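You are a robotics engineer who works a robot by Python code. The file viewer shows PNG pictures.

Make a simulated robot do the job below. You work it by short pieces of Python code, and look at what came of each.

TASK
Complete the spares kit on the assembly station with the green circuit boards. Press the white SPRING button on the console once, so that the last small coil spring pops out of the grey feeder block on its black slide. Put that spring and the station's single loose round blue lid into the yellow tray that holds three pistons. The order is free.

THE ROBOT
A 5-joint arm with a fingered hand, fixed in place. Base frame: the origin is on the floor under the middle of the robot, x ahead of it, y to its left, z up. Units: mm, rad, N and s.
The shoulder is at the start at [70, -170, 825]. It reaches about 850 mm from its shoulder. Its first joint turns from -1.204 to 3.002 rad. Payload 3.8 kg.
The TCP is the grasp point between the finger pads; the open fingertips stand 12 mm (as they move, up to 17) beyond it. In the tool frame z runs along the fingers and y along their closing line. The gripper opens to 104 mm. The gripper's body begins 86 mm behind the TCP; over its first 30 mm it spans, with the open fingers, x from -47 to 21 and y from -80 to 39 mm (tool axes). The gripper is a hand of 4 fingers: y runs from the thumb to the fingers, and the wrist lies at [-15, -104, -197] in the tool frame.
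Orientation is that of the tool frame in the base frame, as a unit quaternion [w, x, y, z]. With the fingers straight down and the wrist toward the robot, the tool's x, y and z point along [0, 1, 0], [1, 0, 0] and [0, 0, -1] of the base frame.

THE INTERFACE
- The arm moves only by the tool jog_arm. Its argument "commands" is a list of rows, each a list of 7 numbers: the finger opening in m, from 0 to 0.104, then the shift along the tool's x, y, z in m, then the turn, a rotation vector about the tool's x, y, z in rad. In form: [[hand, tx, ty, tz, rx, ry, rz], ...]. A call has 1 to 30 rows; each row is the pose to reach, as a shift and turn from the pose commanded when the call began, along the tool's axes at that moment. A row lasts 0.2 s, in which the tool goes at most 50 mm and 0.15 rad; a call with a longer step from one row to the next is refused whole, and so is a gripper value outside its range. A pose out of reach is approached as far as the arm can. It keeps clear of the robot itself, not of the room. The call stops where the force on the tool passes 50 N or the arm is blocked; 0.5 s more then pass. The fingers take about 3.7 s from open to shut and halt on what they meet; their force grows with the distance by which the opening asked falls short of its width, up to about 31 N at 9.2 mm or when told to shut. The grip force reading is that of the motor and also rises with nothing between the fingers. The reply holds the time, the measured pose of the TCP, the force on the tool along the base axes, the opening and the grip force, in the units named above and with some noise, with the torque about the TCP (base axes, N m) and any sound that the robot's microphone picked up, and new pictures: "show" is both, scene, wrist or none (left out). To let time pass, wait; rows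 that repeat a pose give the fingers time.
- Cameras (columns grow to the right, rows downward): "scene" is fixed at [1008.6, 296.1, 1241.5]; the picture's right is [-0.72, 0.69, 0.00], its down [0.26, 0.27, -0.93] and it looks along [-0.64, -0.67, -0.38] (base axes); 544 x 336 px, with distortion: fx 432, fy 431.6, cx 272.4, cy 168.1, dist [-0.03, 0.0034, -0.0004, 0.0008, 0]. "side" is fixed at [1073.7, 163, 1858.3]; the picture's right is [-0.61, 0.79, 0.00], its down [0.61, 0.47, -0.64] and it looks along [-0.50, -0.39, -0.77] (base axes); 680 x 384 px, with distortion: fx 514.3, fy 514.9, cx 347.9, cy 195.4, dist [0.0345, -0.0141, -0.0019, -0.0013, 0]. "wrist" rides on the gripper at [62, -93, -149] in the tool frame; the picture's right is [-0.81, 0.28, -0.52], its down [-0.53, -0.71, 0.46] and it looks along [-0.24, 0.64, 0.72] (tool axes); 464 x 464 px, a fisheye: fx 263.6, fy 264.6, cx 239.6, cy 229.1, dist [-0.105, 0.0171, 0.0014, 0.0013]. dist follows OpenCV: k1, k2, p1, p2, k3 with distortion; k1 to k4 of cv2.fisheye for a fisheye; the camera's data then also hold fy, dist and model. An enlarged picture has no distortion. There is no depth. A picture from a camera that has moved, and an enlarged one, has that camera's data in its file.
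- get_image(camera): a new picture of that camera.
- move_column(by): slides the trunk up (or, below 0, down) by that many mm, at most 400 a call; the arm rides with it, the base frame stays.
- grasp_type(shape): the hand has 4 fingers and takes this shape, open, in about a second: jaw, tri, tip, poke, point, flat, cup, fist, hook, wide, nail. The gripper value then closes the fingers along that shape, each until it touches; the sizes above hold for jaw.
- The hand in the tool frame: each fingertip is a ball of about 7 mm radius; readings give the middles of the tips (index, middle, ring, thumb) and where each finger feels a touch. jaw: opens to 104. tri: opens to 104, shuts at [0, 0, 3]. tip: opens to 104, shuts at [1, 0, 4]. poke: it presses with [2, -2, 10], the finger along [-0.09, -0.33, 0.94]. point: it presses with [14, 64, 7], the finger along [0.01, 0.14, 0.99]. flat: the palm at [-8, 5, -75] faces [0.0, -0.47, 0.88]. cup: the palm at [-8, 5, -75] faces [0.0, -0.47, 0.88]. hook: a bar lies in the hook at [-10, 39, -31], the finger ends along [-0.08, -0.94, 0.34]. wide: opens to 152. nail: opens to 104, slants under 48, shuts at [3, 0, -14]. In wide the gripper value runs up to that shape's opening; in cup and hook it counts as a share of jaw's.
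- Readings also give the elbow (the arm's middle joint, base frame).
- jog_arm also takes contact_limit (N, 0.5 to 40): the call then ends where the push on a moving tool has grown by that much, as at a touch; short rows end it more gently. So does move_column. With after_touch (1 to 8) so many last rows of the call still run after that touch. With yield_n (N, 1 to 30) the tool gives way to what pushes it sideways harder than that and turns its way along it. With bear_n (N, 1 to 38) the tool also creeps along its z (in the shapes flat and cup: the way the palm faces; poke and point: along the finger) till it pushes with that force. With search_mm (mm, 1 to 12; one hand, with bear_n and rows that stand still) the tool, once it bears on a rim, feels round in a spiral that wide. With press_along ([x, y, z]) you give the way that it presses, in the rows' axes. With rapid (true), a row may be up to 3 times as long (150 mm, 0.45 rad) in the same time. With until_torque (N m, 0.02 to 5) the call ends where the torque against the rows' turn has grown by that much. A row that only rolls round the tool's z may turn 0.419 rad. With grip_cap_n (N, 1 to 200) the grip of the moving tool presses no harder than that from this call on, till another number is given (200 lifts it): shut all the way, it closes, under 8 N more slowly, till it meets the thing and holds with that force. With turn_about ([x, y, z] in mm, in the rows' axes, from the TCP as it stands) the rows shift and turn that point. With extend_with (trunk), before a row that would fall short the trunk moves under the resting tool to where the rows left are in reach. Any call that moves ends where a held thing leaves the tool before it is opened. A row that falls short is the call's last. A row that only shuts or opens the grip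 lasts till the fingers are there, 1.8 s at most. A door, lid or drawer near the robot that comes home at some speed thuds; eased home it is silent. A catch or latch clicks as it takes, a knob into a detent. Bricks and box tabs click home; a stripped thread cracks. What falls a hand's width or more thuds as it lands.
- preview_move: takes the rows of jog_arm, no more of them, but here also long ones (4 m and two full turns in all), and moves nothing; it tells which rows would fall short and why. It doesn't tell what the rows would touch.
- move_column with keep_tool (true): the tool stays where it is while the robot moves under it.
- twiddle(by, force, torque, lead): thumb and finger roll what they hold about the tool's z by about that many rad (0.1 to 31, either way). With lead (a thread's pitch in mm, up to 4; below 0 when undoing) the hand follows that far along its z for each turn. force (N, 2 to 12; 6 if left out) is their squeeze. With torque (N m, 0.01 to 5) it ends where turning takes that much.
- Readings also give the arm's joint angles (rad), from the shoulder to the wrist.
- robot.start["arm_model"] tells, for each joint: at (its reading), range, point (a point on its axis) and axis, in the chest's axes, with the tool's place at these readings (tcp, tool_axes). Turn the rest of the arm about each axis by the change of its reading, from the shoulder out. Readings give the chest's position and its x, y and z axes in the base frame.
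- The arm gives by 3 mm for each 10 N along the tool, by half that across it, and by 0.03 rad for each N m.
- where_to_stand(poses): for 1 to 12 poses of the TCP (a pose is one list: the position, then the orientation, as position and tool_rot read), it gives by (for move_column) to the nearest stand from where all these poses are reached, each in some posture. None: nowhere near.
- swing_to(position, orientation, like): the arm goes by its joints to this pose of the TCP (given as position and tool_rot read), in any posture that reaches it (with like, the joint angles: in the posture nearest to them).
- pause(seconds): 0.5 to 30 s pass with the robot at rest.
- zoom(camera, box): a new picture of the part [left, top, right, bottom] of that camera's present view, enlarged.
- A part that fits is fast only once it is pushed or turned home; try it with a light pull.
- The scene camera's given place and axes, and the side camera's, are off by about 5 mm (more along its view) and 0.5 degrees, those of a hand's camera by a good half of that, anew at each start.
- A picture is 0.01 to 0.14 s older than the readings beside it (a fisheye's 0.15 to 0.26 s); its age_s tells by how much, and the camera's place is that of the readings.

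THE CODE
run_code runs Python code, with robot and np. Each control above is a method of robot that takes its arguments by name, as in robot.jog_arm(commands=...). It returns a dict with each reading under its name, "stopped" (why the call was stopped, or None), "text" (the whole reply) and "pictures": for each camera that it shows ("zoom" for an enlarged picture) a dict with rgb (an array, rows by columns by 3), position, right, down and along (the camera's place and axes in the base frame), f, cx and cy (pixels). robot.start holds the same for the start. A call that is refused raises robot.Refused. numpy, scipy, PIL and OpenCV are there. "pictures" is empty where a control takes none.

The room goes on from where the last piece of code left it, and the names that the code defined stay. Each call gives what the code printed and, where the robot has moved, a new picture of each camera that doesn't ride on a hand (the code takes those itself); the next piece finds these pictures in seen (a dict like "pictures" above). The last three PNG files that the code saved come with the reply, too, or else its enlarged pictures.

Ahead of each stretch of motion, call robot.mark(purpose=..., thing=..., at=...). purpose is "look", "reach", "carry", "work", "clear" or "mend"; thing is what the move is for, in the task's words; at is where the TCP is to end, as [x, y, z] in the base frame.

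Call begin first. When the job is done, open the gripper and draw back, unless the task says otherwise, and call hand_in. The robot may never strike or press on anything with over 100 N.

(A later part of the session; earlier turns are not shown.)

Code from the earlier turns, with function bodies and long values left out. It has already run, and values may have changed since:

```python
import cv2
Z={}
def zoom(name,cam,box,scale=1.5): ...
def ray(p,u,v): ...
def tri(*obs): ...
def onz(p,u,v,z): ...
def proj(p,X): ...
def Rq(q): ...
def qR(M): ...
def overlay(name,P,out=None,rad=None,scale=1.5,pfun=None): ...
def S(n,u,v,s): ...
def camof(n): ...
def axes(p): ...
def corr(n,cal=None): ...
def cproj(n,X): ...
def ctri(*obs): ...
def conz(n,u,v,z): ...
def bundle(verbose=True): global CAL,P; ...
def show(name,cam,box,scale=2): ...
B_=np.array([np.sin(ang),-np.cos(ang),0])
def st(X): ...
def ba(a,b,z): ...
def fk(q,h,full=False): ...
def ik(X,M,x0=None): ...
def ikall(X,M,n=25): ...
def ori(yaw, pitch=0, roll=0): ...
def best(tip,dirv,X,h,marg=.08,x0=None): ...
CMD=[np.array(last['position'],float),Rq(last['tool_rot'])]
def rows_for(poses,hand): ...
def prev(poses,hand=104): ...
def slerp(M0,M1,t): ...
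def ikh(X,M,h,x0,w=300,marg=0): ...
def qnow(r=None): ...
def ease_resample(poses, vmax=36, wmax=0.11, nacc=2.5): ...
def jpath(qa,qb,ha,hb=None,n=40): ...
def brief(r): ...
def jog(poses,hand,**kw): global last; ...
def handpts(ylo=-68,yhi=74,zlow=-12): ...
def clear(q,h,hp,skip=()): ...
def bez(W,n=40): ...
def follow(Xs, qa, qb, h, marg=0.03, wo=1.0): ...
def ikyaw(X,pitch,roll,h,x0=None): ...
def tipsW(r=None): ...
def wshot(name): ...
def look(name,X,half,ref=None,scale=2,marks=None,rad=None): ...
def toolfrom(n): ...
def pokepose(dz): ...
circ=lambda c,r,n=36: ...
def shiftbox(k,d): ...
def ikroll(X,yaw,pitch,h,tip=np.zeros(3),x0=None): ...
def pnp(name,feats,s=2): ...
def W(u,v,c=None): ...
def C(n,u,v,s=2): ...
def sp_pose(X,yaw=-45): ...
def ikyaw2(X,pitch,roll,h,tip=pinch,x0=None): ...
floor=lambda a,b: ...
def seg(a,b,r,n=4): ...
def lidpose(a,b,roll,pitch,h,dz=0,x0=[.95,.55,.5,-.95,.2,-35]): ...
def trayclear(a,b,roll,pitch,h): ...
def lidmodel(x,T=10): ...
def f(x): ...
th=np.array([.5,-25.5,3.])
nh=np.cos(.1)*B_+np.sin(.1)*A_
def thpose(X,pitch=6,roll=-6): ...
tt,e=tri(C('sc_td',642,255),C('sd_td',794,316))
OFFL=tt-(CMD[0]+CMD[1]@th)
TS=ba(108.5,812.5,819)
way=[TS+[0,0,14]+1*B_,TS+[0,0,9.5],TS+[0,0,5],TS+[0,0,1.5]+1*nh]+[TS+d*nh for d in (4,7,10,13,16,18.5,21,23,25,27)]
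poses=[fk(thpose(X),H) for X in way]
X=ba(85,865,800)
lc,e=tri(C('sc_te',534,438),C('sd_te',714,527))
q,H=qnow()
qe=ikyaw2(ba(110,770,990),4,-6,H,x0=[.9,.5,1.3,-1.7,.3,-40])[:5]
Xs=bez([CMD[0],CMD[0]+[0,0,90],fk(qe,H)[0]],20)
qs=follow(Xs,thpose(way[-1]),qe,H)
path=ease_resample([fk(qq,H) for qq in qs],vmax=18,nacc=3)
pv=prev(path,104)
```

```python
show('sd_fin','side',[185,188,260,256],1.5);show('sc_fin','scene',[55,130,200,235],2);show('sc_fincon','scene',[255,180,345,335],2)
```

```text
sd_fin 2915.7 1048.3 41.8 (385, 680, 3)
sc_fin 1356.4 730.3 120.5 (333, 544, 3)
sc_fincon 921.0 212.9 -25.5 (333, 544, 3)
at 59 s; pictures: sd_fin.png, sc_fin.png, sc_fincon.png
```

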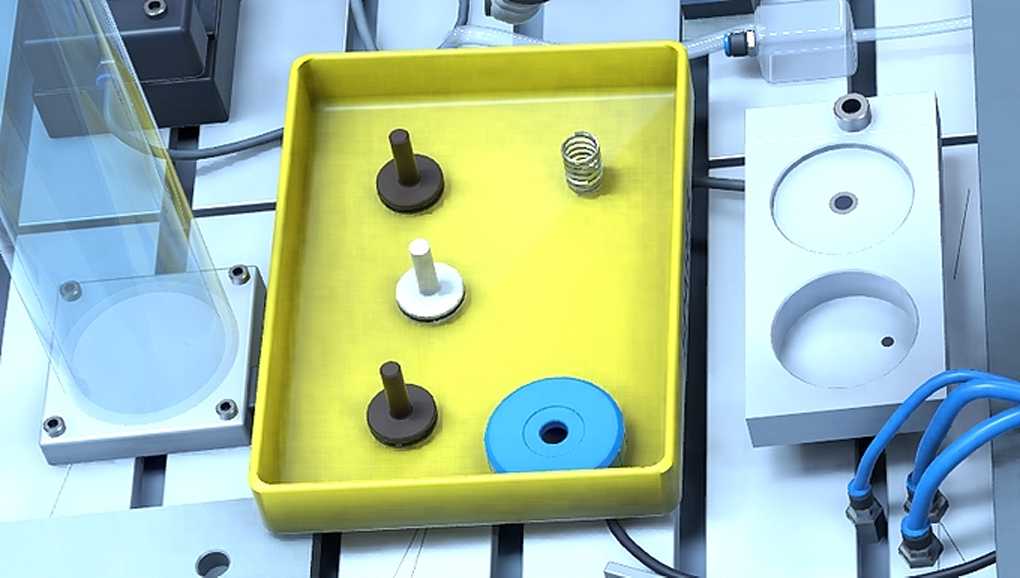

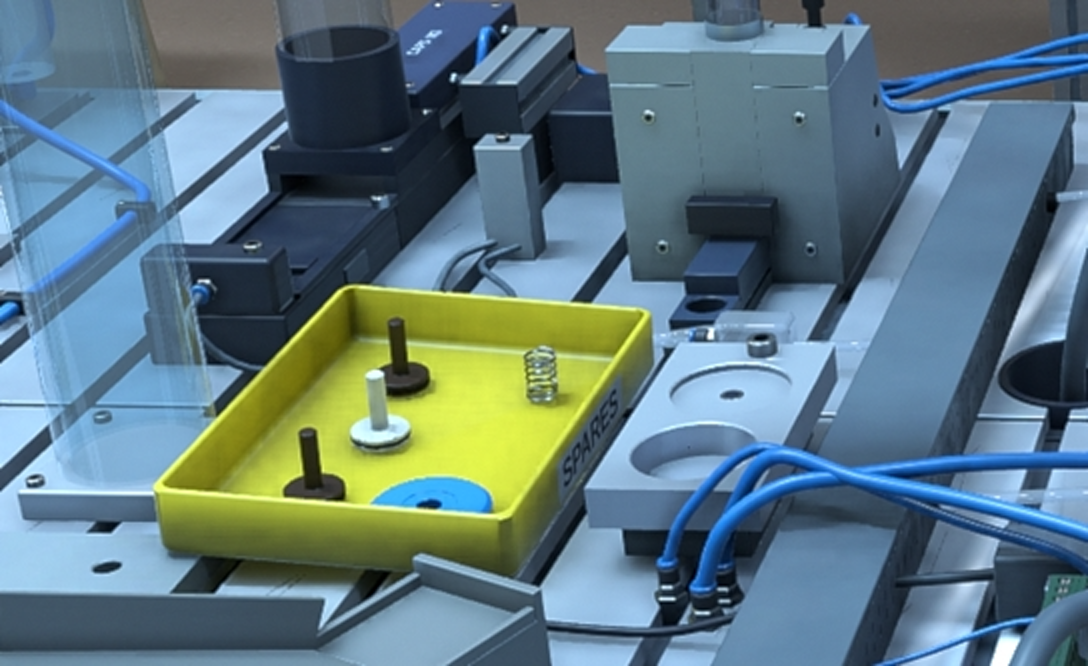

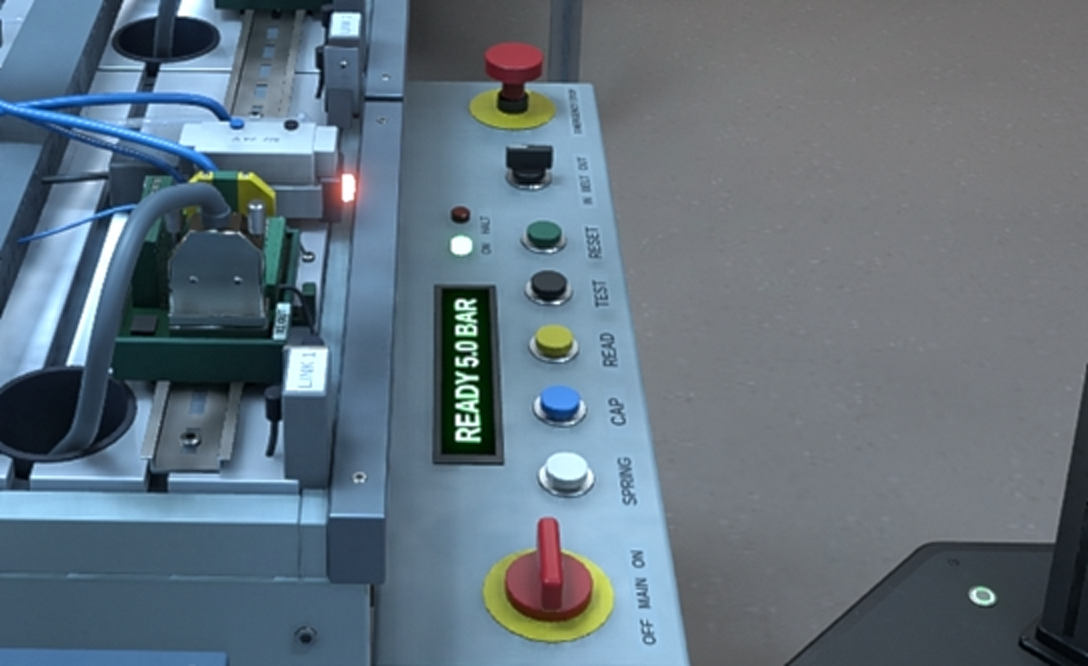

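```python
show('sd_fin2','side',[185,188,260,256],1.5)
d=np.abs(cv2.GaussianBlur(Z['sd_fin2']['rgb'],(5,5),0).astype(int)-cv2.GaussianBlur(Z['sd_fin']['rgb'],(5,5),0).astype(int));print(d.max(),d.mean())
print(st(tri(C('sd_fin',553,432,1.5),C('sc_fin',431,503))[0]))
```

```text
sd_fin2 2915.7 1048.3 41.8 (385, 680, 3)
7 0.34186783804430865
[109.405 858.216 795.731]
at 61 s; pictures: sd_fin2.png
```

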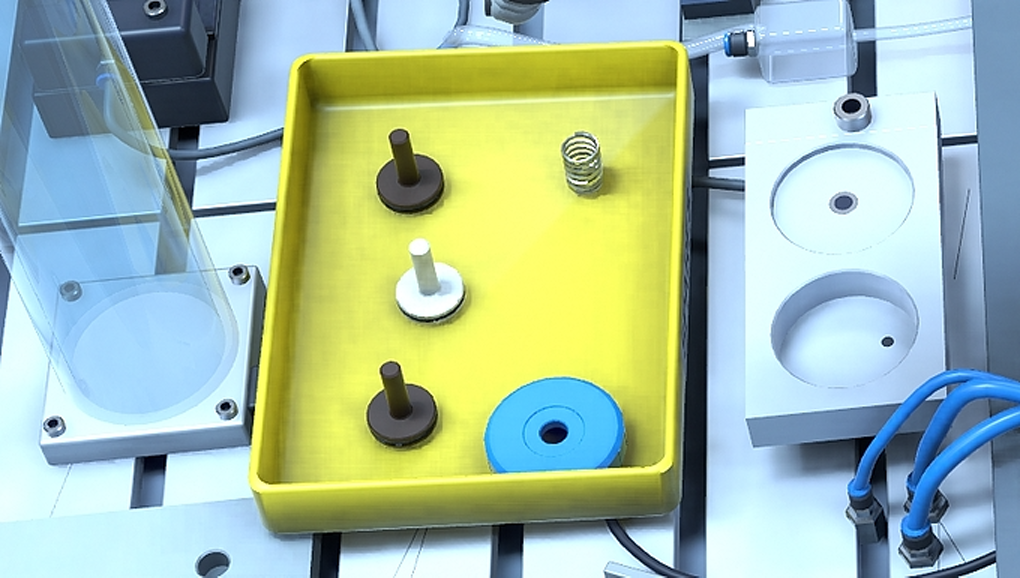

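Request:
hand_in()

```text
Handed in.
```

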